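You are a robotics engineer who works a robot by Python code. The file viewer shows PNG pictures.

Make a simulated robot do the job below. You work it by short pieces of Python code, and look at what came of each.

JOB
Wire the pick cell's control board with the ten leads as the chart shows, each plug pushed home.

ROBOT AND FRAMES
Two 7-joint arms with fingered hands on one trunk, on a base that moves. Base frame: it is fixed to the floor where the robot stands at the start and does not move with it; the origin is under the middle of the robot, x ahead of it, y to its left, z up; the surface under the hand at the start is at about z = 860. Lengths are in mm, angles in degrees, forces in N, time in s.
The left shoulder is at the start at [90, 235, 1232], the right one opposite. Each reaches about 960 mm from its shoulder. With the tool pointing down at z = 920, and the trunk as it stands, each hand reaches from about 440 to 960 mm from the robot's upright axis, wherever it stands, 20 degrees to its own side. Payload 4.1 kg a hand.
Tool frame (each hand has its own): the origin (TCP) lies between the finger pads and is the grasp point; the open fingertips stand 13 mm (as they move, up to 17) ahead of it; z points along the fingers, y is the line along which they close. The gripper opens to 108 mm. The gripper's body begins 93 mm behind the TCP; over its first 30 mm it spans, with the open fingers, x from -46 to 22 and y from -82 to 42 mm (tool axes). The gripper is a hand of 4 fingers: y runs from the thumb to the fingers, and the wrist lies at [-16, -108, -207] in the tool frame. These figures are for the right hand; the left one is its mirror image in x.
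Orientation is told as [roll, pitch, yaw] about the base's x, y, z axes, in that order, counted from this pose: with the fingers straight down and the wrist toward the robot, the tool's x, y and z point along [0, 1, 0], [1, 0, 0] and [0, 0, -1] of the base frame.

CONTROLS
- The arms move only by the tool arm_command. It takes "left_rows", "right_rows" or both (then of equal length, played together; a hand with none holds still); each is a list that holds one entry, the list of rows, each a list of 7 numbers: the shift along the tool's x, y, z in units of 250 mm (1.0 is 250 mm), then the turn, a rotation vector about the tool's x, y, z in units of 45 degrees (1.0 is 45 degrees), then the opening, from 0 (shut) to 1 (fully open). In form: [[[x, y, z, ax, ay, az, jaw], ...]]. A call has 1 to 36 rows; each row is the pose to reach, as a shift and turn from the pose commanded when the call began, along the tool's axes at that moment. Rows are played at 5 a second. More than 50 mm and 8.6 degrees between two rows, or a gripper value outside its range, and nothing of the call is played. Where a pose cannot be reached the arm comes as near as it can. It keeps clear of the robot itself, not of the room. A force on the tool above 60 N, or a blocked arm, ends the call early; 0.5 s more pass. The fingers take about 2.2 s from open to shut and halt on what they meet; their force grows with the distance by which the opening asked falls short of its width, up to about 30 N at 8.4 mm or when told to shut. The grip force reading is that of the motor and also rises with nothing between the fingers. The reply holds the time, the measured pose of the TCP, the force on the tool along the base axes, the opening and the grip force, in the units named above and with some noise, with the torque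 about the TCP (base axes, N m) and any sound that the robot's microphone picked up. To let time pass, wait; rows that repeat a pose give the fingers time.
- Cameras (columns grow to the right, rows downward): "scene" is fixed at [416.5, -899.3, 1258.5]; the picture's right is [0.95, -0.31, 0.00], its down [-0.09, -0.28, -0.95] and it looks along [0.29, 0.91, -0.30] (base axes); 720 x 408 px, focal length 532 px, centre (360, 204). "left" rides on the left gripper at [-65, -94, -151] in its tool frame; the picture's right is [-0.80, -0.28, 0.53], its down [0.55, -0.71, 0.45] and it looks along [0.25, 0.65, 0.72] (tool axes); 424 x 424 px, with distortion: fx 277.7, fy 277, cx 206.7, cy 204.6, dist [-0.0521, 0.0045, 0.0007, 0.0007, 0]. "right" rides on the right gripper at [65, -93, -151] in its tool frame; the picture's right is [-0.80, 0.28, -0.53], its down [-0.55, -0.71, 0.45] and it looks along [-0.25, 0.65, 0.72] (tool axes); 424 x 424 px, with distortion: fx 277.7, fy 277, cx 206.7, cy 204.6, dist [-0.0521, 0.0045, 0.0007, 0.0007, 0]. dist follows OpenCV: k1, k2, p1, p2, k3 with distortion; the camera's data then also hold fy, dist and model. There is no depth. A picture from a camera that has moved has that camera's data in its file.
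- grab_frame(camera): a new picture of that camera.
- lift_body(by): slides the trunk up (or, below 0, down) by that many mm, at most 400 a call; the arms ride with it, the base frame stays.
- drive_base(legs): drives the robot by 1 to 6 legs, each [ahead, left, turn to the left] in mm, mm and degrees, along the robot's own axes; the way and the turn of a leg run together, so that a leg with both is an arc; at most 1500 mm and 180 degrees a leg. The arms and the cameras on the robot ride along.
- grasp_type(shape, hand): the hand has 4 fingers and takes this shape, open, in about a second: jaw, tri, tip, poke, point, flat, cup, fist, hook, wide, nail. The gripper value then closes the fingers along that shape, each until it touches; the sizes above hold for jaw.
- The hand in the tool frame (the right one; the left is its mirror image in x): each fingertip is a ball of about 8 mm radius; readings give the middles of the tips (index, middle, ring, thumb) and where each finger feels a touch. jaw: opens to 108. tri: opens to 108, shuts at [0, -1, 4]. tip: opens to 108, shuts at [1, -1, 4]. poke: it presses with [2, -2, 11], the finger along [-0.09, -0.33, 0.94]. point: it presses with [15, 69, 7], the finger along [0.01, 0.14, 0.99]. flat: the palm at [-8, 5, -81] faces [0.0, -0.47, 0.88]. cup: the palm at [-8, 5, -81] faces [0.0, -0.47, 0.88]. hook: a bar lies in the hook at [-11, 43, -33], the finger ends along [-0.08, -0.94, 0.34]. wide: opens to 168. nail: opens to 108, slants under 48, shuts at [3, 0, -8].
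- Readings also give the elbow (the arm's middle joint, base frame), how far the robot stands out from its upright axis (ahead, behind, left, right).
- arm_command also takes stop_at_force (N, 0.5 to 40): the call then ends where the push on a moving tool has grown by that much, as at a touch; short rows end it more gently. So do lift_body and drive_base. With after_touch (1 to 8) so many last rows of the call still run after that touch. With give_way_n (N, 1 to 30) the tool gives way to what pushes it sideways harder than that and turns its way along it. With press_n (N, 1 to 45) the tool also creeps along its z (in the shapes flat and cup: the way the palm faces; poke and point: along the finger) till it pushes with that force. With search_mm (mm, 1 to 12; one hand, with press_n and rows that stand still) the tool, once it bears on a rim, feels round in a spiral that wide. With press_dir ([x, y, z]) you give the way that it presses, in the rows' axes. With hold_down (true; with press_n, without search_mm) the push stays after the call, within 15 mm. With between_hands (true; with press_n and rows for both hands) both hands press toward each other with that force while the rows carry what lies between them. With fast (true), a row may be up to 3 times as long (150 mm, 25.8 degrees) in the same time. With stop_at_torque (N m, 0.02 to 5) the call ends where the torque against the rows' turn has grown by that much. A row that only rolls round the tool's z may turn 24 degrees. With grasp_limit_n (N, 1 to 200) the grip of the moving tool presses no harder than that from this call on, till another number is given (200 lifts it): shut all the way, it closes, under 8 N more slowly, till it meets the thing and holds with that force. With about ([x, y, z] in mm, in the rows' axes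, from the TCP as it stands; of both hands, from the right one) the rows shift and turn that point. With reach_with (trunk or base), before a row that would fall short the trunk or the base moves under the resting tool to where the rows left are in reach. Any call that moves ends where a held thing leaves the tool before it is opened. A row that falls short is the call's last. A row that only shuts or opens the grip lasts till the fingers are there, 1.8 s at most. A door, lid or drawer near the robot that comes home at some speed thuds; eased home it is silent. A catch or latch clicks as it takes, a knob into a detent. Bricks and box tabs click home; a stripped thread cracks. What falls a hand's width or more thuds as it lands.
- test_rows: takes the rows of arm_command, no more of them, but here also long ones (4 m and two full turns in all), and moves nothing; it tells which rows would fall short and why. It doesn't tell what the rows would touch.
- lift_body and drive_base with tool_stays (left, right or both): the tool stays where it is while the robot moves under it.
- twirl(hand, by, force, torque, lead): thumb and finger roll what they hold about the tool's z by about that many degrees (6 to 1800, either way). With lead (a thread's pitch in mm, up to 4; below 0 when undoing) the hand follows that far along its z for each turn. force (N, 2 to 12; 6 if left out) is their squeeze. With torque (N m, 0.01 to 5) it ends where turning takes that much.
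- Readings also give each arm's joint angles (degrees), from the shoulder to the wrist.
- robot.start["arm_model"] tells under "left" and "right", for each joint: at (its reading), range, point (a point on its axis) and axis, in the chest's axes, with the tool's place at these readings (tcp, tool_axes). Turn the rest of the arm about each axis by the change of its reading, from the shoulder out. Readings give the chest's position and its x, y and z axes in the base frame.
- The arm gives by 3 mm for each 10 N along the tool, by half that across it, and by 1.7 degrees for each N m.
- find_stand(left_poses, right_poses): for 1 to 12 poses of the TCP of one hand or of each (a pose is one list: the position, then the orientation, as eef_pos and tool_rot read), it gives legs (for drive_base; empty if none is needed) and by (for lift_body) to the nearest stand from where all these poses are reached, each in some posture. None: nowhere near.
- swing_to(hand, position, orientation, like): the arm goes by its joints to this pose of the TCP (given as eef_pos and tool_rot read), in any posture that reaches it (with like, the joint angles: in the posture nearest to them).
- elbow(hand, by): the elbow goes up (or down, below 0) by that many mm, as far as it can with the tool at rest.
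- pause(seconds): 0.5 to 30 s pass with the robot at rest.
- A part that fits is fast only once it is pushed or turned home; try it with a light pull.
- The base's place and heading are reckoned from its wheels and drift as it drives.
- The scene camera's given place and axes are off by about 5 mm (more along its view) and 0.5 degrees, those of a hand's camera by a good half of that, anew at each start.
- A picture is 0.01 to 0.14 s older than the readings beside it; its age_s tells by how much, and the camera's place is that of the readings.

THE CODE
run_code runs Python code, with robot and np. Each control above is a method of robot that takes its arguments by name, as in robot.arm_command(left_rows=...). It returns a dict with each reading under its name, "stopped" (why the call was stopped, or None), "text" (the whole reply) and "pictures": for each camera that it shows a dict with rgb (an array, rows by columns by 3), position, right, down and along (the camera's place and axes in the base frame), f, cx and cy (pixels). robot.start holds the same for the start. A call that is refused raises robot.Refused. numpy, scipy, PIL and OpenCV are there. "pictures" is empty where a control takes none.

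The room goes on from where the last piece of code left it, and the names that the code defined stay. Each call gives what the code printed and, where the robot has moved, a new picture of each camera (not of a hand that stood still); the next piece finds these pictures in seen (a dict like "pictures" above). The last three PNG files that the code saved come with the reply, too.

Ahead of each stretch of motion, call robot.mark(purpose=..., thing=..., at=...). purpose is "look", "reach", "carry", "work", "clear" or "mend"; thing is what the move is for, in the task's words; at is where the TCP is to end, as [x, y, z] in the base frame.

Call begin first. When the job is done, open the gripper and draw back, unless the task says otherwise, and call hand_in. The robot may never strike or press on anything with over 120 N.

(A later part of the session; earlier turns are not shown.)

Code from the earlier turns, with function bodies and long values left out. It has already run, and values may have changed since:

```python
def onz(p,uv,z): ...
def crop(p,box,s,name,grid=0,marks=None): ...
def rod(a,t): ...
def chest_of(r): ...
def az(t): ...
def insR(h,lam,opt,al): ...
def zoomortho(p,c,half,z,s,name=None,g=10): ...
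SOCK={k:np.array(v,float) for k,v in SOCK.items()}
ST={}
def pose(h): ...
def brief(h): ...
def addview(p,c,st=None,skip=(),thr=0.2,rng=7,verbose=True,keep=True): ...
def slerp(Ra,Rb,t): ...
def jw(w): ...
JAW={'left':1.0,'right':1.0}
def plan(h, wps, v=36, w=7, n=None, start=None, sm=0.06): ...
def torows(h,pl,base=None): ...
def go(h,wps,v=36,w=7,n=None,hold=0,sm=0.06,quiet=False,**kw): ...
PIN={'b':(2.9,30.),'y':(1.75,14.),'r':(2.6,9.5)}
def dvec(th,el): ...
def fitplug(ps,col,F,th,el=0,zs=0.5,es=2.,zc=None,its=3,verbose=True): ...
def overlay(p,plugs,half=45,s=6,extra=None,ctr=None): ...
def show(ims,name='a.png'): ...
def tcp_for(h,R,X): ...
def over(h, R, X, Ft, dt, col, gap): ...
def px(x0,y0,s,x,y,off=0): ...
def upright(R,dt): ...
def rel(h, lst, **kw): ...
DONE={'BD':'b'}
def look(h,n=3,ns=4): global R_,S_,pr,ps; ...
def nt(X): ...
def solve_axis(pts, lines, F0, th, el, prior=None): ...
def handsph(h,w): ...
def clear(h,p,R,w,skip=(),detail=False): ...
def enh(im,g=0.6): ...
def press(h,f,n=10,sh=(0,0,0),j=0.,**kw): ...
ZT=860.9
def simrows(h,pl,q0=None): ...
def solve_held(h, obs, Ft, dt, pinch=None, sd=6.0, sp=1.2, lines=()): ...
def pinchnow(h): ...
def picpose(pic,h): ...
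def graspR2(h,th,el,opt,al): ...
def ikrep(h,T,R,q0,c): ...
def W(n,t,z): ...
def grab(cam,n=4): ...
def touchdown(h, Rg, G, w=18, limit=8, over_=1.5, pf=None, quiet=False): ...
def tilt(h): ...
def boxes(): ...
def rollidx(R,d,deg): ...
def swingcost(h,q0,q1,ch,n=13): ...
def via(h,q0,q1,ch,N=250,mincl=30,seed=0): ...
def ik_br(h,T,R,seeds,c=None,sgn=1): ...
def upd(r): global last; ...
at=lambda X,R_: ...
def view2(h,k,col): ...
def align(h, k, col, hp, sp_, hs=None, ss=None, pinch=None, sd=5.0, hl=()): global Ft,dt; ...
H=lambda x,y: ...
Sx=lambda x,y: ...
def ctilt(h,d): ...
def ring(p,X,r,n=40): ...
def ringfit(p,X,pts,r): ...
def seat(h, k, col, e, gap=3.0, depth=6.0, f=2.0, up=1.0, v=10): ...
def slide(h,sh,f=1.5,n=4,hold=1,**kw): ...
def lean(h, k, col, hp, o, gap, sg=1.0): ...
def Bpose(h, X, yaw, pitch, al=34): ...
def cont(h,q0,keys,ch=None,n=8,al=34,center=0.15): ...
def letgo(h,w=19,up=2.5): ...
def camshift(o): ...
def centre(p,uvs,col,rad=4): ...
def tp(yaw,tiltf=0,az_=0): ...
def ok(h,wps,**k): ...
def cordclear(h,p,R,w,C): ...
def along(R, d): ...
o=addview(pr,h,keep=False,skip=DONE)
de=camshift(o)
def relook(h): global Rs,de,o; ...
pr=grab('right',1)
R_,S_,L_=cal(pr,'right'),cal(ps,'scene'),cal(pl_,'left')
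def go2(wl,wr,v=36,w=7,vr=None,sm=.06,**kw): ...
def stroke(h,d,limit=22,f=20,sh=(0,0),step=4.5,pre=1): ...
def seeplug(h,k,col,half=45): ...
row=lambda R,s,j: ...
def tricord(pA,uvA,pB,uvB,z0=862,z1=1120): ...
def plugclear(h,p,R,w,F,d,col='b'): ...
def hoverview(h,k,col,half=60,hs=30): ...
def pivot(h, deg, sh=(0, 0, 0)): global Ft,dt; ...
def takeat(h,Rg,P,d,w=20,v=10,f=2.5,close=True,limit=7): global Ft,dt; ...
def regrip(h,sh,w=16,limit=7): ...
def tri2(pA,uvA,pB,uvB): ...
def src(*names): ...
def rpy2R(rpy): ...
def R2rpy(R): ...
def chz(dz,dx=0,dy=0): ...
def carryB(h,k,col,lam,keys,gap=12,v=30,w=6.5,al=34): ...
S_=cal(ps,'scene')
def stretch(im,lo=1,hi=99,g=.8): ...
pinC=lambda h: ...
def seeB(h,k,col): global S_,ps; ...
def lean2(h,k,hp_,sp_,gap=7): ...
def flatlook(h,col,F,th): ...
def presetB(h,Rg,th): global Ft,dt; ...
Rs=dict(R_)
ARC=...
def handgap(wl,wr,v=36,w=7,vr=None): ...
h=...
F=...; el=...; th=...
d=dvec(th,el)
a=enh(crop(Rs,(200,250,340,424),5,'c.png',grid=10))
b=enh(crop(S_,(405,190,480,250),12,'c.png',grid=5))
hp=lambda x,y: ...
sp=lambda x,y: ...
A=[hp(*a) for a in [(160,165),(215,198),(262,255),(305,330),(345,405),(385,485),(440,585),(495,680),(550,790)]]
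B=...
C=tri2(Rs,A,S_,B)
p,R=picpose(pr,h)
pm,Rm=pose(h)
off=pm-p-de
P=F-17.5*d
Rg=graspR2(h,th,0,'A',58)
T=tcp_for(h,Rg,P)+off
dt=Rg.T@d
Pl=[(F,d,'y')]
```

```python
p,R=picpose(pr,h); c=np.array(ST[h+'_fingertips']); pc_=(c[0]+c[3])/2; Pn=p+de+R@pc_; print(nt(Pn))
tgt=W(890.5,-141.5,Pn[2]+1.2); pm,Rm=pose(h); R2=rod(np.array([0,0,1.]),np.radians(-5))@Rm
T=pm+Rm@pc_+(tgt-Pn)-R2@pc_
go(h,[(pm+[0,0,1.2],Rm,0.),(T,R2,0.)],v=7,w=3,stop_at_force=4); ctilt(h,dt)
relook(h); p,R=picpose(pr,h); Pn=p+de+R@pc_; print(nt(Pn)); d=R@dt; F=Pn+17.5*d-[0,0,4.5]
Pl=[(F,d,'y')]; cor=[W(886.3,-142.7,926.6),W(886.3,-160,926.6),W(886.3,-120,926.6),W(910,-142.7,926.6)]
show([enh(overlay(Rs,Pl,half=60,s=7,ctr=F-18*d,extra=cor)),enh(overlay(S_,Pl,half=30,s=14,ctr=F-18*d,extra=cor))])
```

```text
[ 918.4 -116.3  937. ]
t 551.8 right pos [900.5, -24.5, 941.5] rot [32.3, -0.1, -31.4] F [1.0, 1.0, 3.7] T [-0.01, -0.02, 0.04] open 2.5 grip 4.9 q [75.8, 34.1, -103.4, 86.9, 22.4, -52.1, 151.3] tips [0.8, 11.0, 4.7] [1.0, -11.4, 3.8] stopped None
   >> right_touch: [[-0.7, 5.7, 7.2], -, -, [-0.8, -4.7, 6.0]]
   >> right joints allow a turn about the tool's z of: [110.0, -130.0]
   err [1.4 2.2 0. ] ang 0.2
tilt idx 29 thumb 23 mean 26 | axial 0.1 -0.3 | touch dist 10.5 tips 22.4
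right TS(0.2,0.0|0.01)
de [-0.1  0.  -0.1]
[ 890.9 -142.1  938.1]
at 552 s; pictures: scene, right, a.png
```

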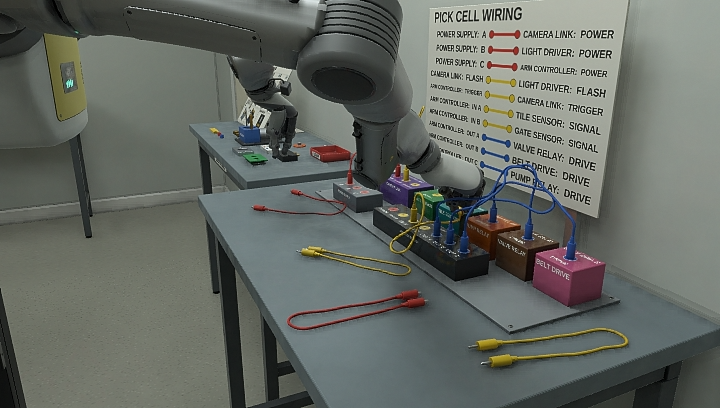

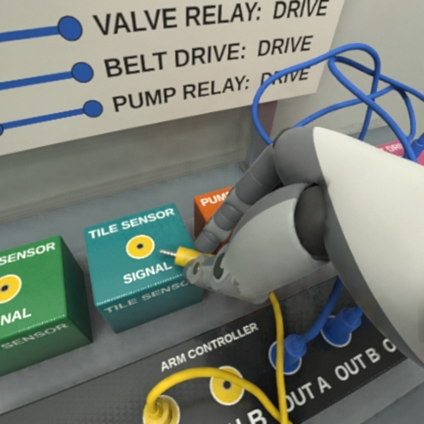

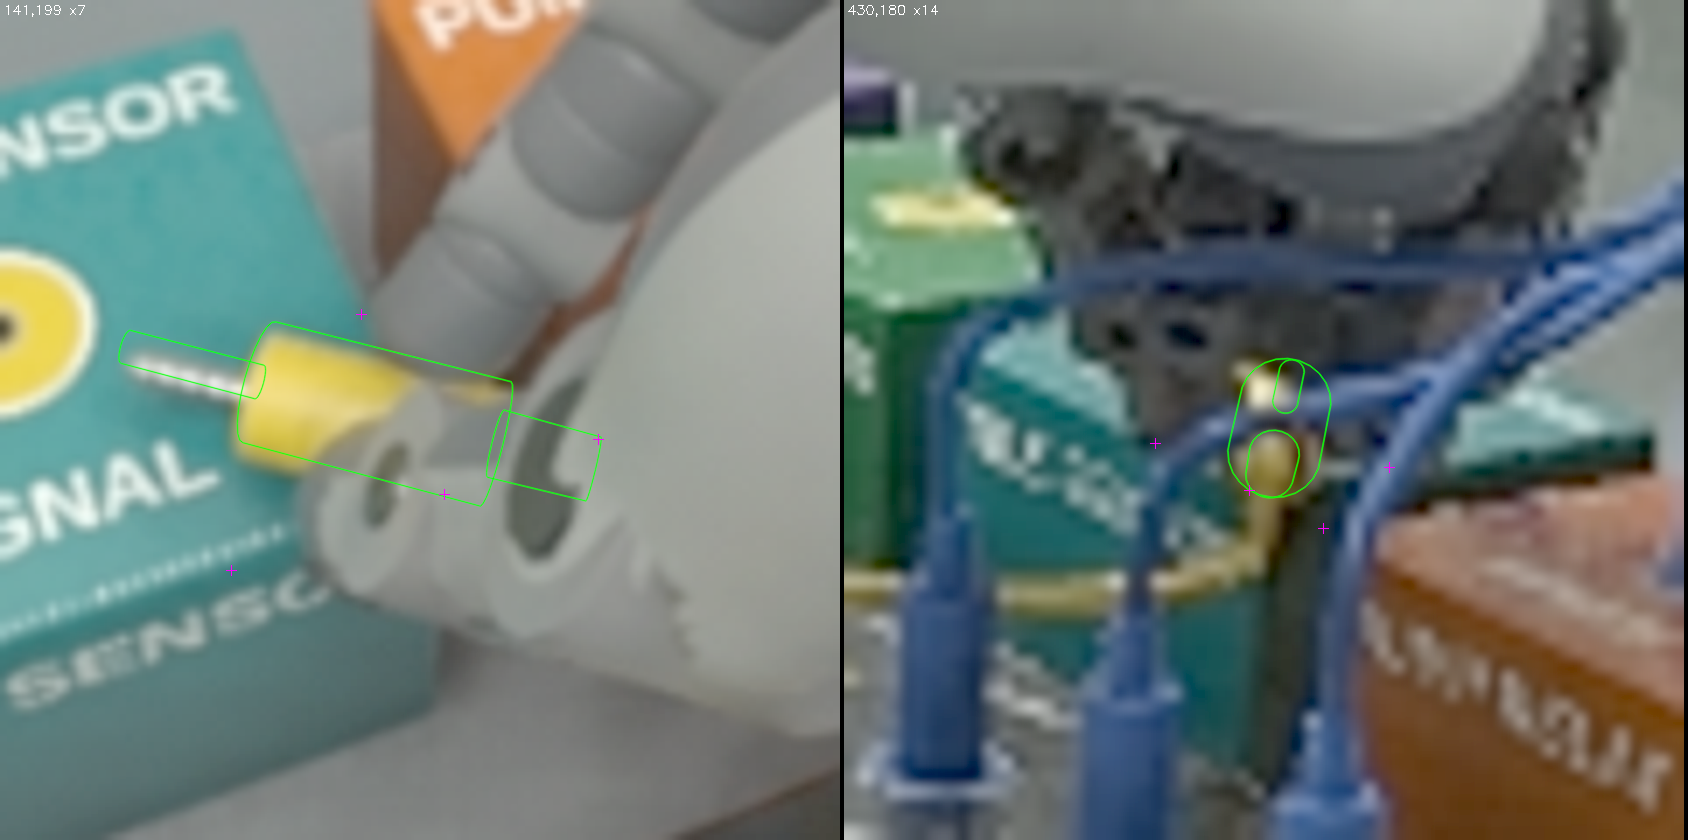

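```python
rel(h,[([0,0,0],jw(16)),([0,0,-2.5],jw(16)),([0,0,-5],jw(16)),([0,0,-5],0.),([0,0,-5],0.)],grasp_limit_n=7); brief(h); ctilt(h,dt)
relook(h); p,R=picpose(pr,h); Ft=pc_+17.5*dt; Pl=[(p+de+R@Ft,R@dt,'y')]
show([enh(overlay(Rs,Pl,half=60,s=7,extra=cor)),enh(overlay(S_,Pl,half=30,s=14,extra=cor))])
```

```text
t 554.2 right pos [898.6, -25.3, 935.7] rot [32.2, 0.0, -31.4] F [-0.3, 0.6, 1.1] T [-0.04, 0.01, 0.01] open 8.6 grip 7.3 q [75.3, 33.8, -103.4, 86.3, 22.0, -51.9, 151.3] tips [0.9, 11.6, 4.2] [0.0, -12.6, 3.5] stopped None
   >> right_touch: [[1.3, 7.4, 5.5], -, -, [0.0, -5.4, 3.4]]
   >> right joints allow a turn about the tool's z of: [110.0, -130.0]
tilt idx 12 thumb -1 mean 6 | axial 1.0 -0.1 | touch dist 13.0 tips 24.2
right TS(0.1,0.1|0.02)
de [-0.1 -0.1 -0.1]
at 554 s; pictures: scene, right, a.png
```

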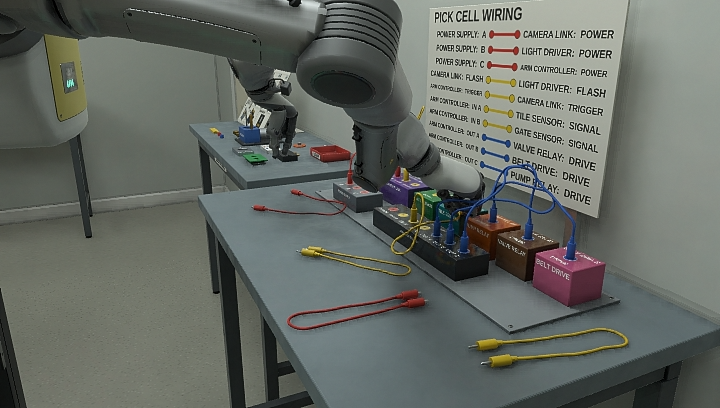

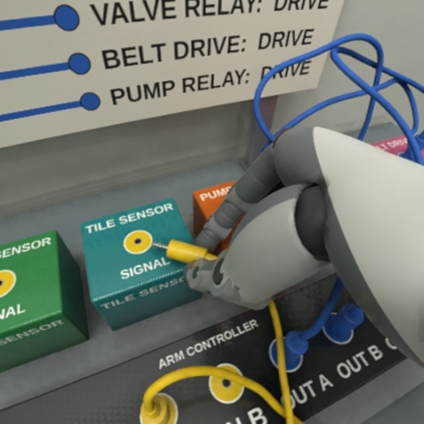

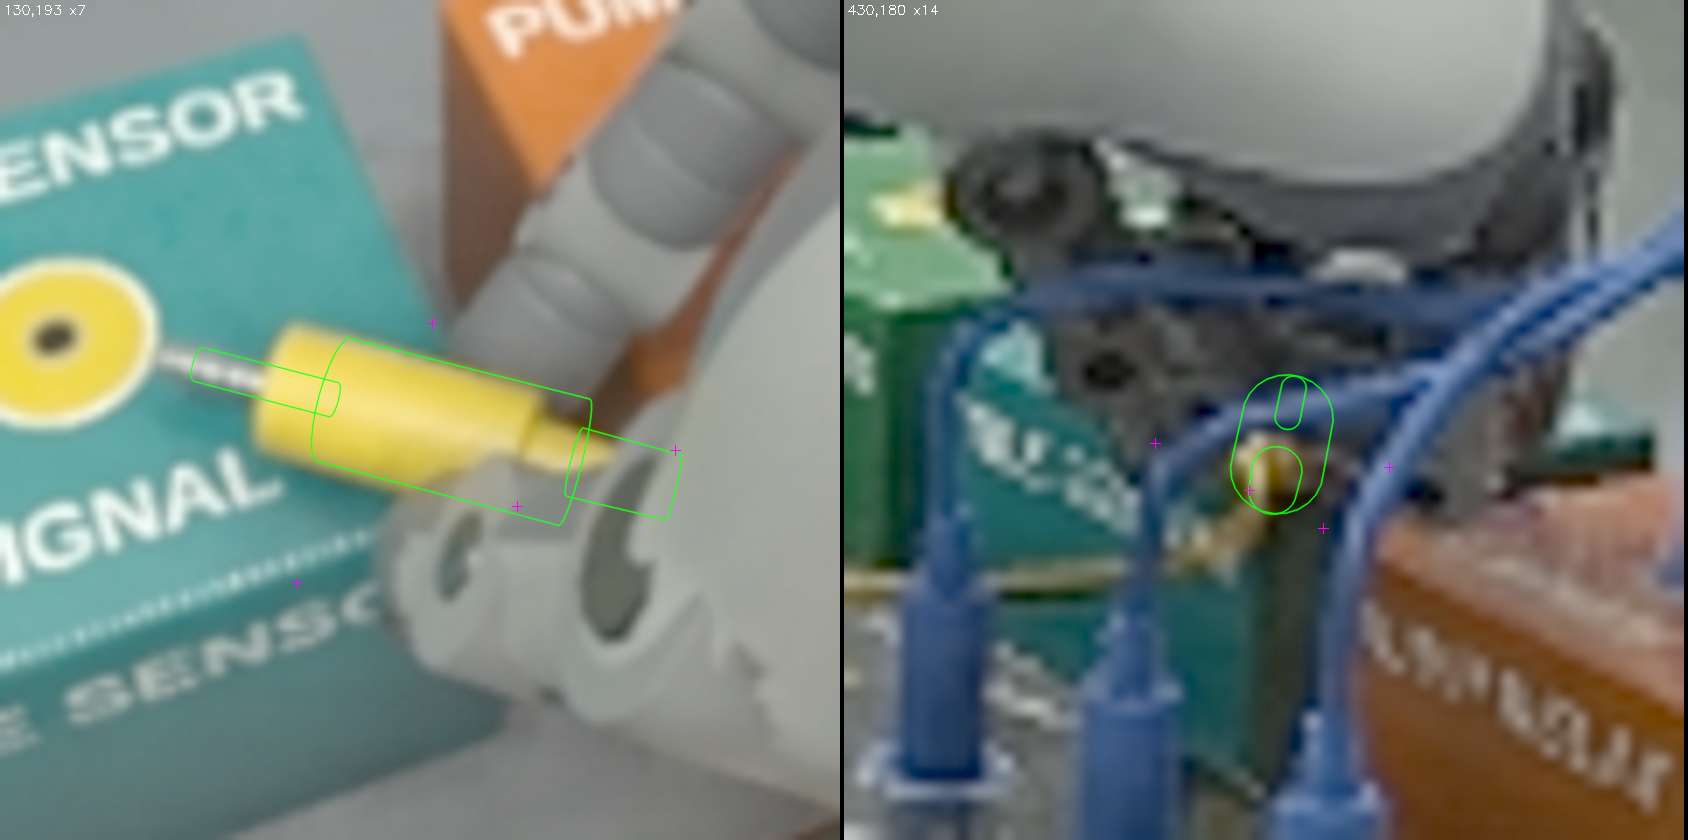

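```python
hp=lambda x,y:px(130,193,7,x,y); sp=lambda x,y:px(430,180,14,x,y,844)
PP=(p+de,R)
Ft,dt=solve_held(h,[(Rs,PP,0,hp(274,384),.5),(Rs,PP,14.7,hp(155,353),.7),(Rs,PP,-25,hp(526,452),.6),(S_,PP,-35,sp(1270,462),1.)],Ft+5*dt,dt,pinchnow(h))
c=np.array(ST[h+'_fingertips']); t=ST[h+'_touch']; print('s of tips',[(c[i]-Ft)@dt for i in (0,3)],'s of touches',[(np.array(t[i])-Ft)@dt for i in (0,3)])
print(nt(p+de+R@Ft))
```

```text
F [20.2 -0.3 16.8] d [83.4  0.6 55.2] dang [ 0.2 -0.4] sd [0.4 0.7 1.1 2.1 1.4] res [ 2.3  0.7 -1.4 -0.4 -1.5 -0.8  0.2  1.1  0.  -0.1  0.1 -0.   0.   0.7  0.4 -1. ]
s of tips [np.float64(-22.939300241012834), np.float64(-24.22454700526256)] s of touches [np.float64(-21.914158513232543), np.float64(-24.235564103228118)]
[ 905.3 -124.8  931.1]
at 554 s; pictures: none, as the robot has not moved
```

```python
k='TS'; col='y'; lam=130
Ri=upright(insR(h,lam,'A',58),dt); Ti=over(h,Ri,SOCK[k],Ft,dt,col,10); pa,Ra=pose(h)
wps=[(pa+[0,6,35],Ra,0.),(np.array([900,15,1040]),slerp(Ra,Ri,.3),0.),(np.array([915,30,1090]),slerp(Ra,Ri,.75),0.),(Ti+[0,3,60],Ri,0.),(Ti,Ri,0.)]
pl=plan(h,wps,v=30,w=6.5); simrows(h,pl)
for a,b,j in pl[::2]: print(a.round(),clear(h,a,b,8,('T',),True))
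print(handgap([(None,None,None)],wps))
if ok(h,wps,v=30,w=6.5):
    robot.mark(purpose='carry',thing='second yellow lead, other plug to TILE SENSOR: SIGNAL',at=[float(x) for x in Ti])
    go(h,wps,v=30,w=6.5); ctilt(h,dt); hoverview(h,k,col,half=45,hs=22)
```

```text
sim: q [99, 6, -137, 71, 38, -55, 74] worst 0 minmarg 10 arm 86 maxstep 5 elbow [ 590. -129. 1334.]
[899. -24. 942.] (5.1, 'cordAOA', [-1.0, -31.0, -80.0])
[899. -14. 980.] (23.5, 'cordPR', [-10.0, 32.0, -47.0])
[ 899.   -0. 1009.] (39.6, 'cordPR', [-28.0, 29.0, -38.0])
[ 900.   12. 1035.] (59.1, 'cordAIA', [1.0, -18.0, 5.0])
[ 904.   18. 1052.] (70.9, 'cordAIA', [1.0, -18.0, 5.0])
[ 907.   22. 1065.] (83.0, 'cordAIA', [1.0, -18.0, 5.0])
[ 911.   26. 1078.] (87.2, 'chart', [8.0, 36.0, -40.0])
[ 916.   29. 1082.] (86.0, 'chart', [8.0, 36.0, -40.0])
[ 921.   27. 1062.] (83.7, 'chart', [-28.0, 29.0, -38.0])
[ 926.   24. 1031.] (71.7, 'cordAIA', [-2.0, -25.0, -48.0])
[927.  21. 985.] (36.8, 'cordAIA', [-2.0, -29.0, -68.0])
[209, 201, 191, 181, 171, 162, 155, 149, 144, 140, 135, 130, 125, 119, 111, 102, 94, 89, 87, 91, 93]
22 rows: every row is in reach
t 559.1 right pos [926.2, 21.0, 978.2] rot [-56.5, 0.4, 39.9] F [1.1, 0.6, -0.4] T [0.0, 0.01, -0.01] open 8.2 grip 7.2 q [89.6, 11.8, -120.2, 71.0, 28.7, -63.7, 60.7] tips [0.9, 11.6, 4.2] [0.0, -12.6, 3.5] stopped None
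   >> right_touch: [[1.5, 7.4, 4.3], -, -, [-0.1, -6.3, 3.0]]
   >> right joints allow a turn about the tool's z of: [60.0, -70.0]
   err [-0.5  0.3  0.8] ang 0.1
tilt idx -3 thumb -3 mean -3 | axial 0.5 -0.3 | touch dist 13.9 tips 24.2
right GS(2.4,0.4|0.07) TS(2.0,-0.8|0.09)
de [-0.1  0.  -1. ]
tip-sock [1.4 1.5 9.6]
at 559 s; pictures: scene, right, a.png
```

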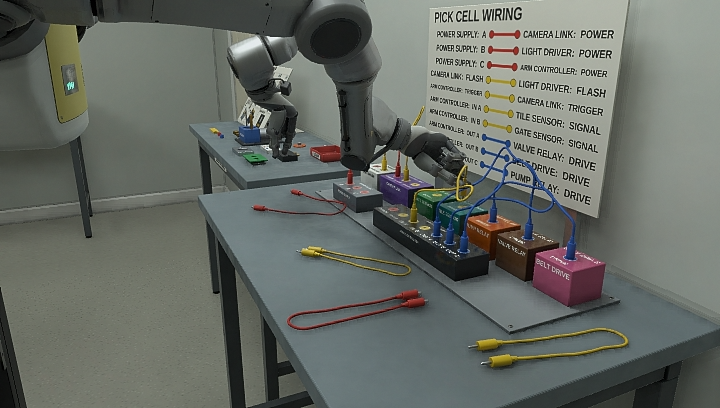

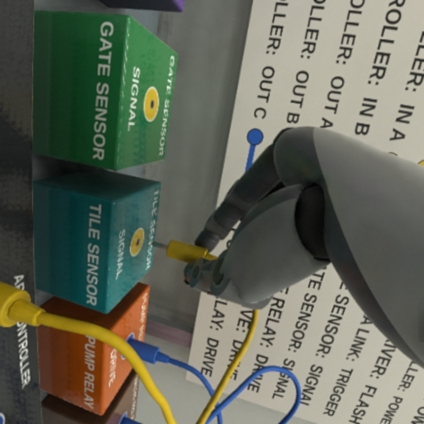

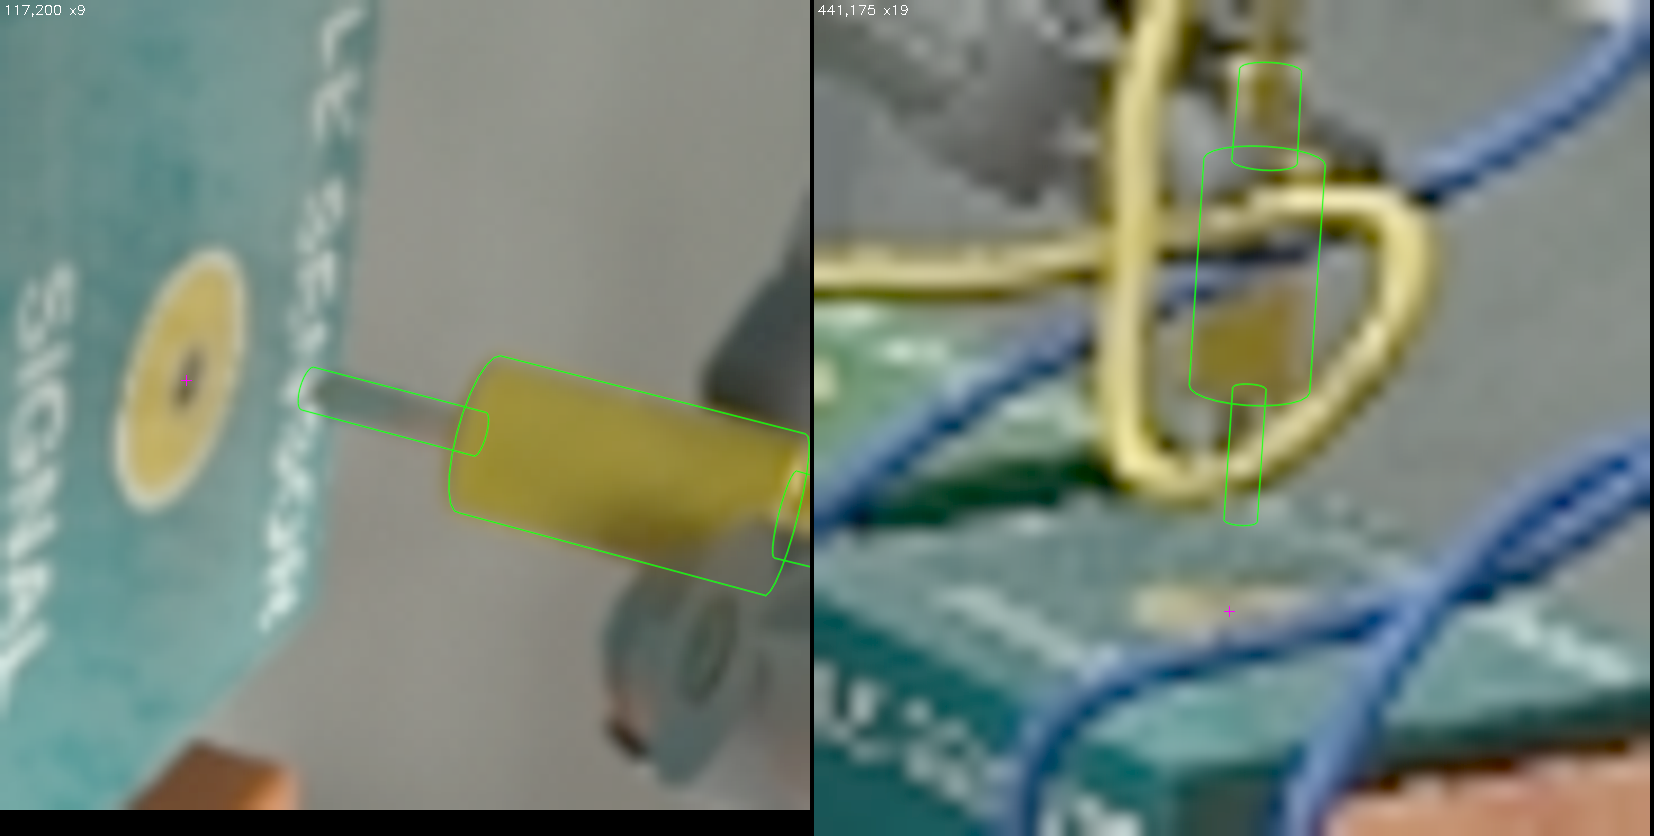

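```python
hp=lambda x,y:px(117,200,9,x,y); sp=lambda x,y:px(441,175,19,x,y,814)
e=align(h,k,col,[(14.7,hp(309,390),.5),(0,hp(468,434),.4),(-25,hp(790,513),.7)],[(-4.5,sp(1243,350),.7),(-31,sp(1270,105),.6)],hs=[(SOCK[a],o[a]) for a in o],ss=sp(1227,608),sd=4)
def seat2(h,k,col,e,gap=2.5,depth=9.,f=2.,up=1.,v=10,fine=2.):
    # as seat, but 1 mm a row while the tip passes the surface
    p,R=pose(h); tip=p+R@(Ft+dt*PIN[col][1]); R2=slerp(R,upright(R,dt),up)
    T=tip+e+[0,0,gap]-R2@(Ft+dt*PIN[col][1])
    go(h,[(T,R2,0.)],v=v,w=3,quiet=True)
    z=list(np.arange(1.2,gap+fine+.1,1.1)); z+=list(np.arange(z[-1]+1.8,gap+depth+.9,1.8)); rel(h,[([0,0,-a],0.) for a in z],stop_at_force=f); brief(h)
    p,R=pose(h); x=p+R@(Ft+dt*PIN[col][1])-tip-e; print('tip below surface %.1f'%-x[2],'lateral',x[:2]); ctilt(h,dt); return -x[2]
robot.mark(purpose='work',thing='second yellow lead, plug into TILE SENSOR: SIGNAL',at=[float(x) for x in pose(h)[0]+e-[0,0,14.7]])
seat2(h,k,col,e); hoverview(h,k,col,half=45,hs=22)
```

```text
e [-1.2 -1.1 -9.3] sd [1.2 0.5 0.4] dir [  -1.2   -0.9 -100. ] delta [-0.1  0.  -1. ] maxres 2.0
t 562.2 right pos [927.6, 20.6, 962.3] rot [-56.3, 0.0, 39.9] F [1.1, -0.3, 0.3] T [0.03, 0.02, 0.02] open 8.2 grip 6.9 q [87.8, 11.2, -120.3, 69.5, 27.0, -63.3, 61.7] tips [0.9, 11.6, 4.2] [0.0, -12.6, 3.5] stopped stopped in row 8 (right hand): the force on the tool changed by as much as was asked; the commanded pose now lies on the row's line, as far along as the tool got
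   >> right_touch: [[0.7, 7.2, 6.0], -, -, [0.0, -5.0, 2.6]]
   >> right joints allow a turn about the tool's z of: [60.0, -70.0]
   >> stopped in row 8 (right hand): the force on the tool changed by as much as was asked; the commanded pose now lies on the row's line, as far along as the tool got
tip below surface 6.6 lateral [2.7 1. ]
tilt idx 20 thumb -6 mean 7 | axial 0.9 -0.5 | touch dist 12.7 tips 24.2
right GS(-0.3,0.0|0.08)
de [ 0.  -0.   0.1]
tip-sock [ 0.8  0.9 -5.3]
at 562 s; pictures: scene, right, a.png
```

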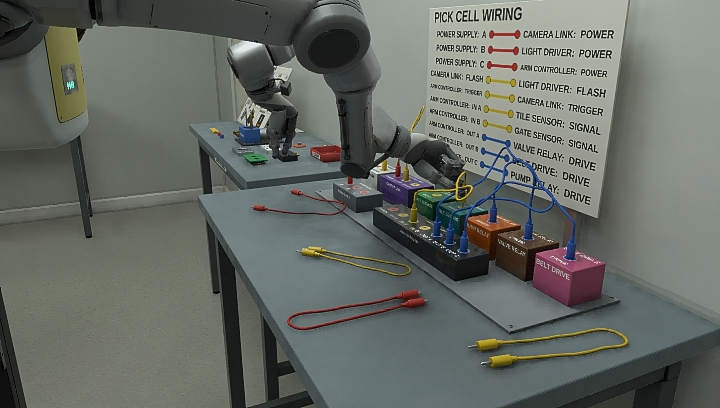

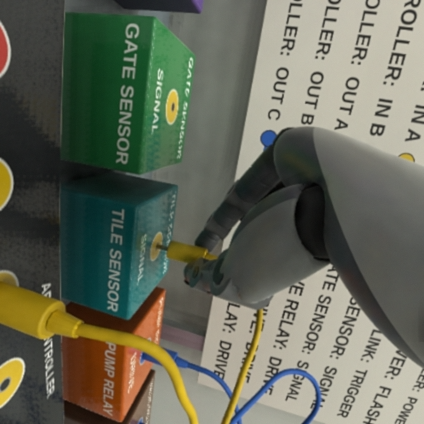

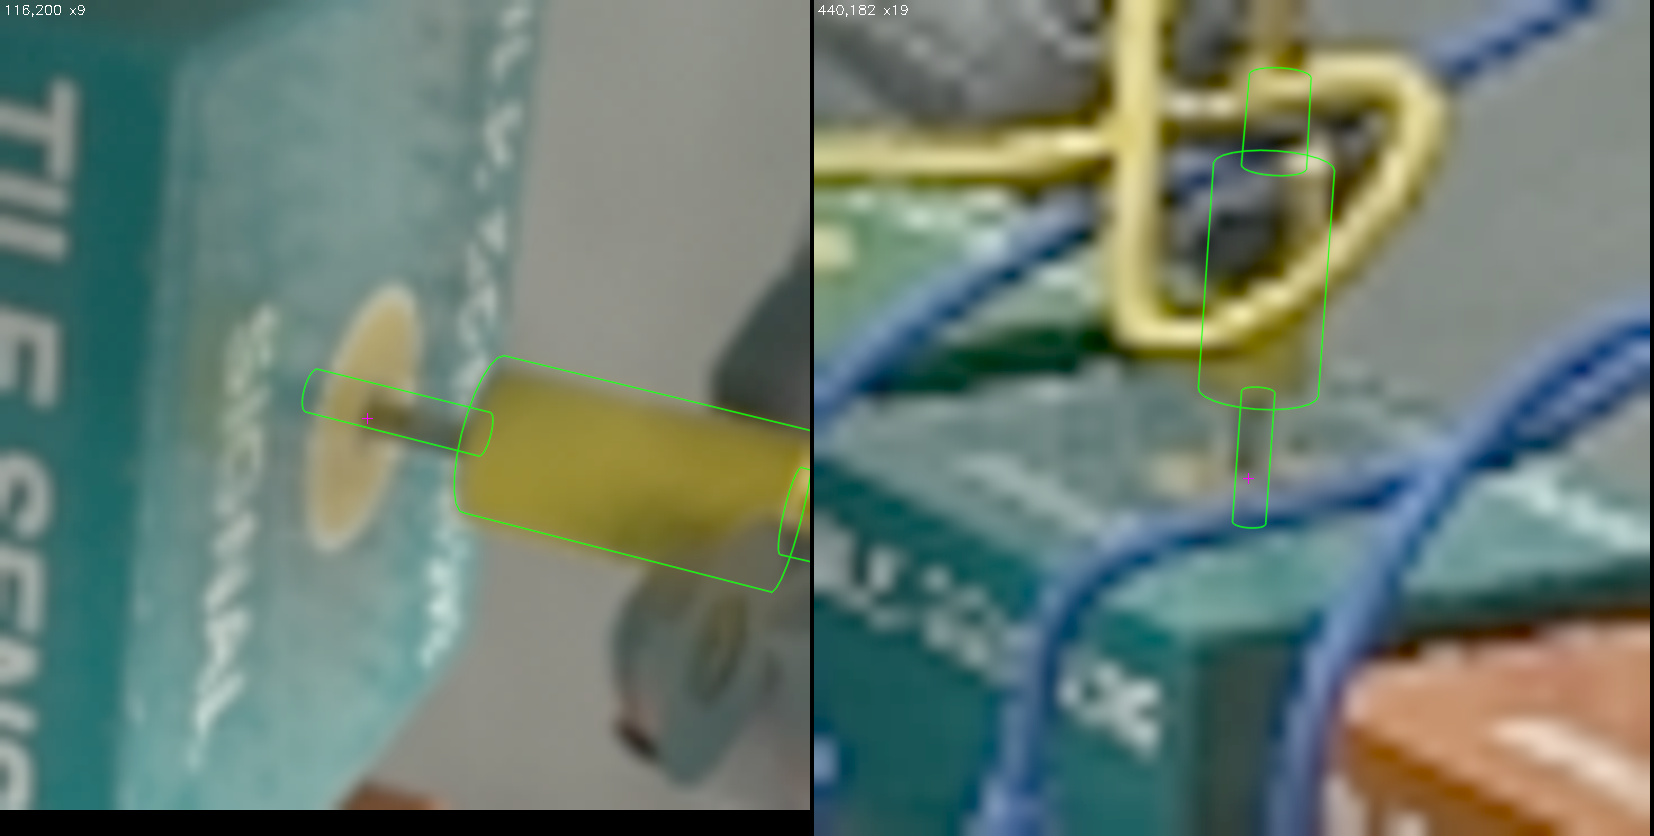

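```python
stroke(h,15.5,limit=19,f=17,sh=(0,-.9)); seeplug(h,k,col,half=42)
```

```text
!! heard: snap
t 563.7 right pos [926.9, 18.7, 950.8] rot [-56.4, -0.2, 39.8] F [0.0, 0.4, 8.3] T [-0.02, -0.03, 0.02] open 8.2 grip 18.9 q [86.4, 10.6, -120.6, 67.7, 26.0, -62.9, 62.0] tips [0.2, 11.0, 3.9] [1.4, -11.2, 2.4] stopped None
   >> right_touch: [[1.1, 7.4, 4.1], -, -, [1.2, -5.6, 2.4]]
   >> right joints allow a turn about the tool's z of: [60.0, -70.0]
   >> heard: snap
moved [ -0.7  -1.9 -11.5]
tilt idx -5 thumb 1 mean -2 | axial 0.9 -0.2 | touch dist 13.1 tips 22.3
right GS(0.5,-0.2|0.13)
de [-0.1  0.3 -0.1]
at 564 s; pictures: scene, right, a.png
```

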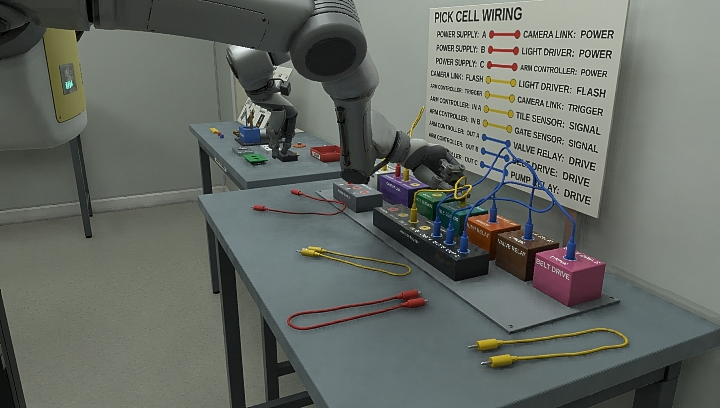

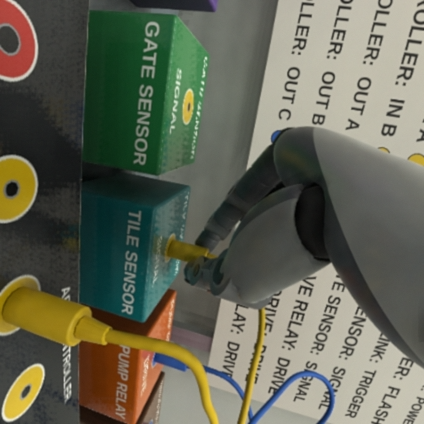

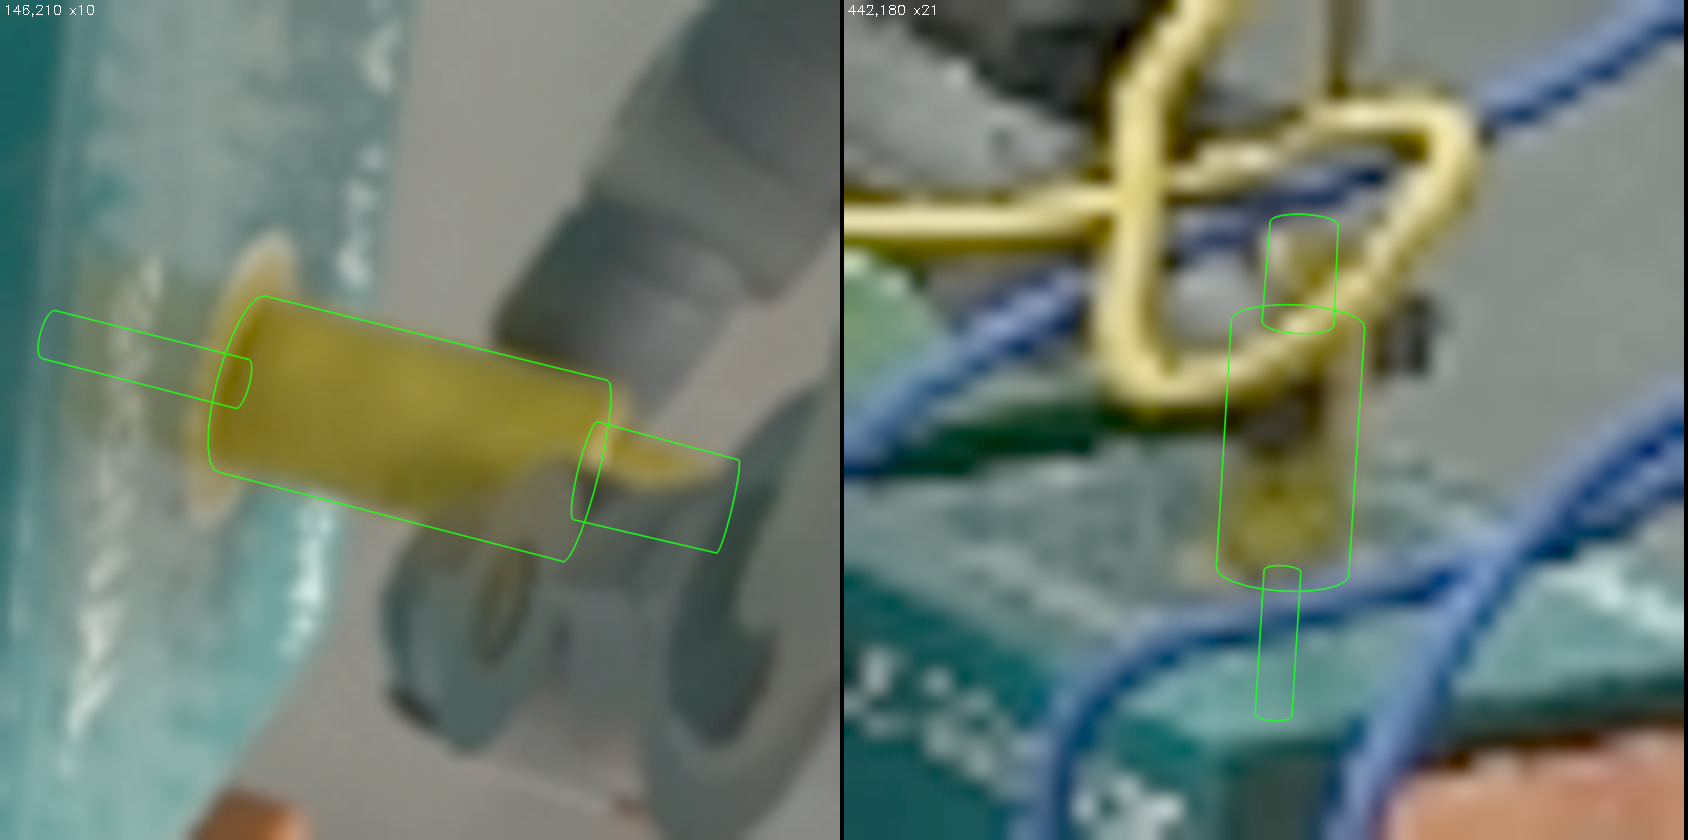

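```python
DONE['TS']='y'
look('left'); oL=addview(pr,'left',keep=False,skip=DONE); deL=camshift(oL) if oL else np.zeros(3); LsL=dict(R_); LsL['position']=R_['position']+deL; print(deL)
Fn,thn,_=fitplug([LsL,S_],'r',onz(LsL,np.array([[247,346]]),867.2)[0],150); Ff,thf,_=fitplug([LsL,S_],'r',onz(LsL,np.array([[211,227]]),867.2)[0],145)
show([enh(overlay(LsL,[(Fn,dvec(thn,0),'r')],half=40,s=8)),enh(overlay(LsL,[(Ff,dvec(thf,0),'r')],half=40,s=8)),enh(zoomortho(LsL,(680,340),160,ZT+5,2,g=40))])
for nm,Fx,tx in (('near',Fn,thn),('far',Ff,thf)):
    for sk in (0,-8,-14):
        G=Fx-15*az(tx); G[2]=867.5; T,Rg=Bpose('left',G,tx+sk,0); print(nm,sk,G,clear('left',T,Rg,20,('table',),True),ikrep('left',T,Rg,[81,31,-125,82,-97,99,-74],chest_of(ST)))
```

```text
left PB(-0.8,-0.1|0.02) PC(-0.9,-0.1|0.02)
[ 0.5 -0.1  0.4]
plug F [544.6 327.  866.9] th 137.4 el -1.1 dr [-0.  -0.7] rms 0.08
plug F [656.4 434.1 866.7] th 120.9 el -0.9 dr [-0.  -0.5] rms 0.09
near 0 [555.6 316.9 867.5] (92.4, 'board', [-5.0, 25.0, -100.0]) e 0/0 mg 16 q [82, 29, -126, 87, -100, 99, -73] elb [ 591.  312. 1274.] arm 82
near -8 [555.6 316.9 867.5] (98.3, 'board', [-10.0, 33.0, -85.0]) e 0/0 mg 17 q [83, 28, -128, 91, -105, 98, -73] elb [ 593.  301. 1277.] arm 82
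near -14 [555.6 316.9 867.5] (103.4, 'board', [-10.0, 33.0, -85.0]) e 0/0 mg 18 q [84, 27, -129, 95, -108, 97, -72] elb [ 595.  293. 1280.] arm 82
far 0 [664.1 421.2 867.5] (2.5, 'psu', [-5.0, 25.0, -100.0]) e 0/0 mg 23 q [80, 40, -123, 82, -123, 92, -94] elb [ 573.  377. 1283.] arm 82
far -8 [664.1 421.2 867.5] (7.4, 'board', [-6.0, 33.0, -27.0]) e 0/0 mg 23 q [81, 40, -124, 88, -129, 90, -93] elb [ 572.  381. 1289.] arm 82
far -14 [664.1 421.2 867.5] (8.7, 'board', [-6.0, 33.0, -27.0]) e 0/0 mg 21 q [82, 41, -126, 92, -134, 90, -93] elb [ 571.  384. 1293.] arm 82
at 564 s; pictures: a.png
```

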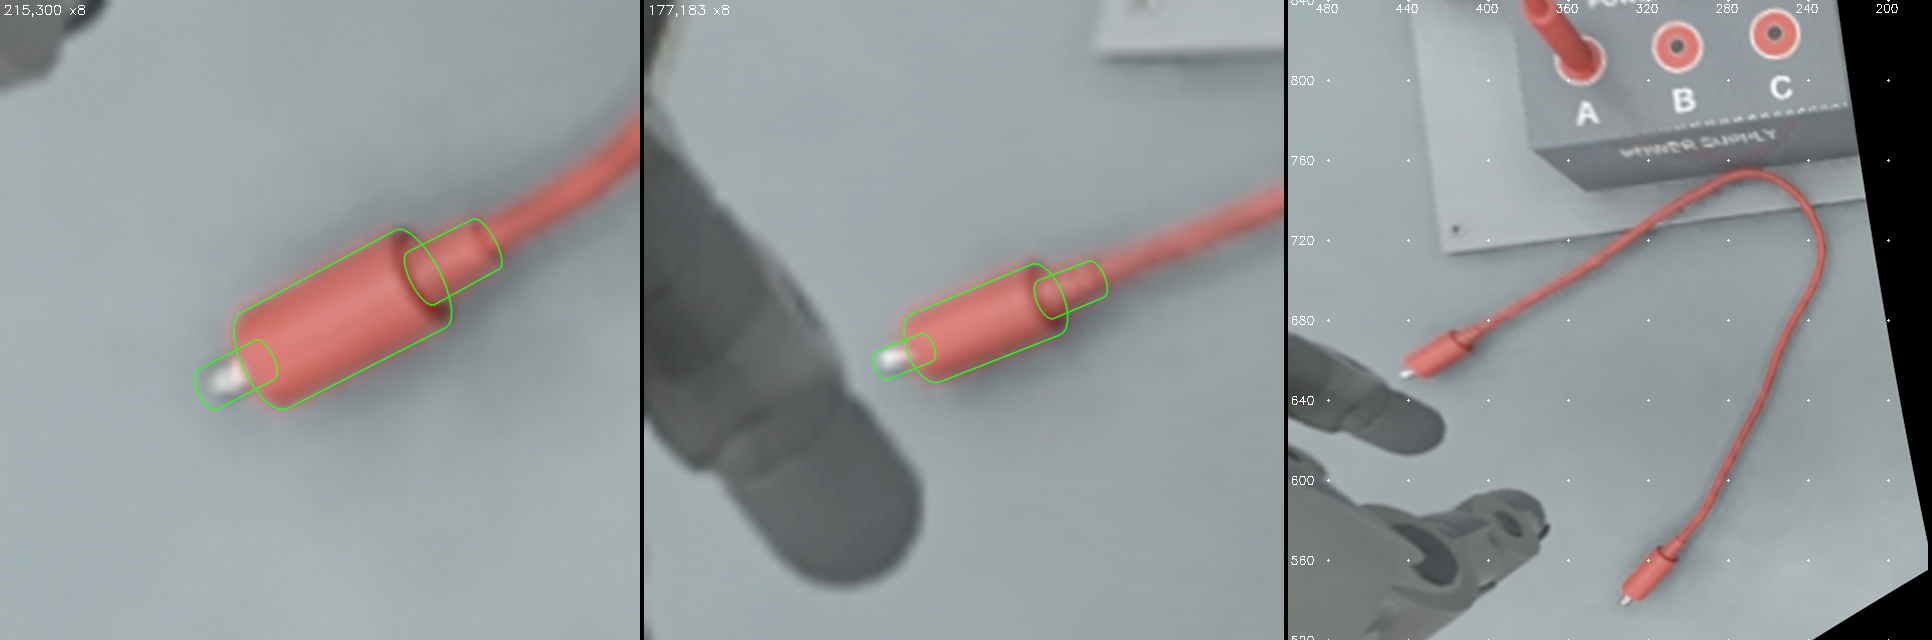

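```python
def plan2(wl,wr,dl=0,dr=0,v=36,w=7,sl=None,sr=None):
    out=[]
    for hh,wp,dd,st in (('left',wl,dl,sl),('right',wr,dr,sr)):
        s0=(pose(hh)+(JAW[hh],)) if st is None else st; out.append([s0]*dd+plan(hh,wp,v=v,w=w,start=s0))
    n=max(map(len,out)); return [a+[a[-1]]*(n-len(a)) for a in out]
def gap2(a,b):
    A,B=handsph('left',20),handsph('right',20); return [round((np.linalg.norm((p1+A[:,:3]@R1.T)[:,None]-(p2+B[:,:3]@R2.T)[None],axis=2)-A[:,3:4]-B[:,3]).min()) for (p1,R1,_),(p2,R2,_) in zip(a,b)]
def run2(a,b,**kw):
    A,B=torows('left',a),torows('right',b); t=robot.test_rows(left_rows=[A],right_rows=[B]); print(len(A),'rows',t['text'].split('\n')[0][:400])
    if 'every row' not in t['text']: return False
    upd(robot.arm_command(left_rows=[A],right_rows=[B],**kw)); JAW['left']=a[-1][2]; JAW['right']=b[-1][2]; brief('left'); brief('right'); return True
pa,Ra=pose('right'); Rp=rpy2R([0,0,60]); Pp=np.array([720,-370,1065.])
wr=[(pa+[0,0,10]-Ra[:,2]*45,Ra,jw(20)),(np.array([840,45,1060]),slerp(Ra,Rp,.2),jw(20)),(np.array([745,-90,1085]),slerp(Ra,Rp,.55),jw(20)),(Pp,Rp,jw(22))]
G=Ff-15*az(thf); G[2]=868.5; yaw=thf-9; T,Rg=Bpose('left',G,yaw,0); pb,Rb=pose('left')
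wl=[(np.array([650,400,945]),slerp(Rb,Rg,.8),jw(20)),(T+[0,0,24],Rg,jw(20))]
a,b=plan2(wl,wr,dl=9,sr=(pa+[0,0,4],Ra,jw(20))); print(gap2(a,b)); simrows('right',b); simrows('left',a)
for p_,R_x,j in b[::2]: print(p_.round(),clear('right',p_,R_x,20,('T',),True),cordclear('right',p_,R_x,20,ARC))
print(min((clear('left',p_,R_x,20,('table',),True) for p_,R_x,j in a),key=lambda x:x[0]))
```

```text
[94, 72, 53, 51, 67, 87, 114, 149, 187, 216, 248, 288, 324, 358, 393, 432, 468, 498, 508]
sim: q [96, 85, -111, 106, 132, -34, -47] worst 0 minmarg 13 arm 69 maxstep 37 elbow [ 391. -554. 1437.]
sim: q [86, 40, -129, 91, -127, 89, -92] worst 0 minmarg 18 arm 107 maxstep 6 elbow [ 576.  374. 1319.]
[922.  23. 961.] (1.7, 'plugTS', [1.0, 17.0, 2.0]) (np.float64(89.5), [-1.0, -27.0, -40.0])
[ 888.   44. 1003.] (30.6, 'cordAIA', [0.0, -23.0, -24.0]) (np.float64(91.0), [1.0, -24.0, 5.0])
[ 845.   37. 1049.] (47.4, 'cordAIA', [1.0, -18.0, 2.0]) (np.float64(95.3), [1.0, -24.0, 5.0])
[ 804.   -7. 1069.] (68.1, 'cordAIA', [1.0, 22.0, 5.0]) (np.float64(86.8), [1.0, -18.0, 2.0])
[ 765.  -64. 1079.] (91.3, 'cordAOA', [1.0, 22.0, 5.0]) (np.float64(86.6), [1.0, 22.0, 5.0])
[ 743. -127. 1082.] (110.4, 'cordAOB', [1.0, 22.0, 5.0]) (np.float64(103.8), [1.0, 22.0, 5.0])
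[ 736. -196. 1077.] (121.1, 'cordAOC', [1.0, 22.0, 5.0]) (np.float64(132.1), [-28.0, 29.0, -38.0])
[ 729. -266. 1072.] (154.3, 'cordAOC', [1.0, 22.0, 5.0]) (np.float64(173.8), [8.0, 39.0, -40.0])
[ 723. -335. 1067.] (195.1, 'table', [1.0, -18.0, 2.0]) (np.float64(225.4), [8.0, 39.0, -40.0])
[ 720. -370. 1065.] (192.5, 'table', [1.0, -18.0, 2.0]) (np.float64(253.3), [8.0, 39.0, -40.0])
(22.5, 'psu', [-10.0, 33.0, -85.0])
at 564 s; pictures: none, as the robot has not moved
```

```python
for Pp,rp in [([745,-385,1000],[0,0,87]),([745,-385,1040],[-25,0,87]),([700,-350,1020],[0,0,87]),([700,-350,1020],[20,0,87]),([700,-350,1020],[0,20,87]),([700,-350,1020],[0,-20,87]),([760,-370,980],[0,0,87])]:
    Rp=rpy2R(rp); Pp=np.array(Pp,float)
    wr=[(pa+[0,0,10]-Ra[:,2]*45,Ra,jw(20)),(np.array([840,45,1060]),slerp(Ra,Rp,.25),jw(20)),(np.array([735,-90,1050]),slerp(Ra,Rp,.65),jw(20)),(Pp,Rp,jw(22))]
    print(Pp,rp,end=' '); q=simrows('right',plan('right',wr))
    simrows('right',plan('right',[(np.array([767,-359,880.]),rpy2R([0,0,87]),0)],start=(Pp,Rp,0)),q)
```

```text
[ 745. -385. 1000.] [0, 0, 87] sim: q [95, 66, -145, 75, 6, 54, 54] worst 107 minmarg 2 arm 63 maxstep 29 elbow [ 484. -494. 1409.]
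sim: q [80, 55, -140, 63, 14, 51, 48] worst 0 minmarg 2 arm 67 maxstep 4 elbow [ 524. -463. 1312.]
[ 745. -385. 1040.] [-25, 0, 87] sim: q [99, 82, -139, 98, 9, 28, 32] worst 0 minmarg 8 arm 63 maxstep 9 elbow [ 399. -551. 1434.]
sim: q [82, 54, -145, 65, 20, 51, 45] worst 0 minmarg 2 arm 67 maxstep 8 elbow [ 531. -454. 1320.]
[ 700. -350. 1020.] [0, 0, 87] sim: q [101, 72, -145, 90, 0, 45, 59] worst 121 minmarg 2 arm 63 maxstep 33 elbow [ 453. -512. 1439.]
sim: q [79, 56, -138, 63, 12, 51, 49] worst 0 minmarg 3 arm 67 maxstep 6 elbow [ 521. -466. 1309.]
[ 700. -350. 1020.] [20, 0, 87] sim: q [79, 69, -92, 79, 145, -74, -70] worst 0 minmarg 19 arm 63 maxstep 21 elbow [ 476. -513. 1356.]
sim: q [66, 60, -89, 70, 138, -54, -89] worst 0 minmarg 20 arm 67 maxstep 4 elbow [ 493. -495. 1274.]
[ 700. -350. 1020.] [0, 20, 87] sim: q [100, 72, -118, 107, 119, -45, -53] worst 0 minmarg 23 arm 63 maxstep 14 elbow [ 459. -505. 1444.]
sim: q [69, 60, -94, 69, 143, -53, -91] worst 0 minmarg 21 arm 67 maxstep 9 elbow [ 500. -489. 1285.]
[ 700. -350. 1020.] [0, -20, 87] sim: q [90, 74, -140, 84, 17, 61, 43] worst 0 minmarg 7 arm 63 maxstep 10 elbow [ 447. -531. 1395.]
sim: q [81, 54, -144, 64, 18, 51, 46] worst 0 minmarg 3 arm 67 maxstep 4 elbow [ 529. -456. 1318.]
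[ 760. -370.  980.] [0, 0, 87] sim: q [93, 62, -145, 73, 10, 53, 53] worst 99 minmarg 2 arm 63 maxstep 24 elbow [ 502. -479. 1394.]
sim: q [80, 55, -141, 64, 15, 51, 47] worst 0 minmarg 2 arm 67 maxstep 4 elbow [ 525. -461. 1314.]
at 564 s; pictures: none, as the robot has not moved
```

```python
Rp=rpy2R([-25,0,87]); Pp=np.array([750,-385,1040.])
wr=[(pa+[0,0,10]-Ra[:,2]*45,Ra,jw(20)),(np.array([840,45,1060]),slerp(Ra,Rp,.25),jw(20)),(np.array([735,-90,1050]),slerp(Ra,Rp,.65),jw(20)),(Pp,Rp,jw(22))]
a,b=plan2(wl,wr,dl=9,sr=(pa+[0,0,4],Ra,jw(20))); g=gap2(a,b); print(g, min((clear('right',p_,R_x,20,('T','plugTS','cordTS'),True) for p_,R_x,j in b),key=lambda x:x[0]),min(cordclear('right',p_,R_x,20,ARC)[0] for p_,R_x,j in b))
if min(g)>35:
    robot.mark(purpose='clear',thing='second yellow lead, plug in TILE SENSOR: SIGNAL',at=[float(x) for x in Pp])
    letgo('right',20,up=4)
    robot.mark(purpose='reach',thing='second red lead, first plug',at=[float(x) for x in T])
    a,b=plan2(wl,wr,dl=9)
    if run2(a,b,grasp_limit_n=7):
        h='left'; col='r'; F,th=flatlook(h,col,Ff,thf)
```

```text
[94, 73, 54, 53, 69, 96, 131, 158, 171, 192, 221, 259, 300, 332, 367, 404, 443, 480, 507, 516] (19.8, 'cordAIA', [-1.0, -34.0, -80.0]) 79.7
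released [-0.5, -0.5, 0.6] None
20 rows every row is in reach
t 570.4 left pos [664.4, 419.9, 895.8] rot [56.1, -0.1, 21.9] F [0.5, -0.4, 0.2] T [0.01, -0.03, 0.0] open 19.1 grip 0.0 q [86.2, 41.5, -128.5, 93.1, -127.3, 89.4, -90.9] tips [-0.4, 17.0, 3.6] [1.3, -18.2, 2.9] stopped None
   >> left joints allow a turn about the tool's z of: [60.0, -100.0]
   >> right joints allow a turn about the tool's z of: [30.0, -240.0]
t 570.4 right pos [748.9, -385.9, 1038.7] rot [-25.4, -0.1, 86.9] F [0.0, -0.3, 0.2] T [0.0, 0.0, -0.02] open 20.8 grip 0.0 q [92.2, 84.7, -129.4, 97.5, -1.6, 27.4, 40.6] tips [0.1, 19.2, 5.7] [-0.6, -19.1, 2.8] stopped None
   >> left joints allow a turn about the tool's z of: [60.0, -100.0]
   >> right joints allow a turn about the tool's z of: [30.0, -240.0]
plug F [656.3 432.5 867.5] th 121.5 el 0.3 dr [-0.4 -3.1] rms 0.14
plug F [656.4 432.6 867.4] th 121.3 el 0.2 dr [-0.4] rms 0.06
at 570 s; pictures: scene, right, left, a.png
```

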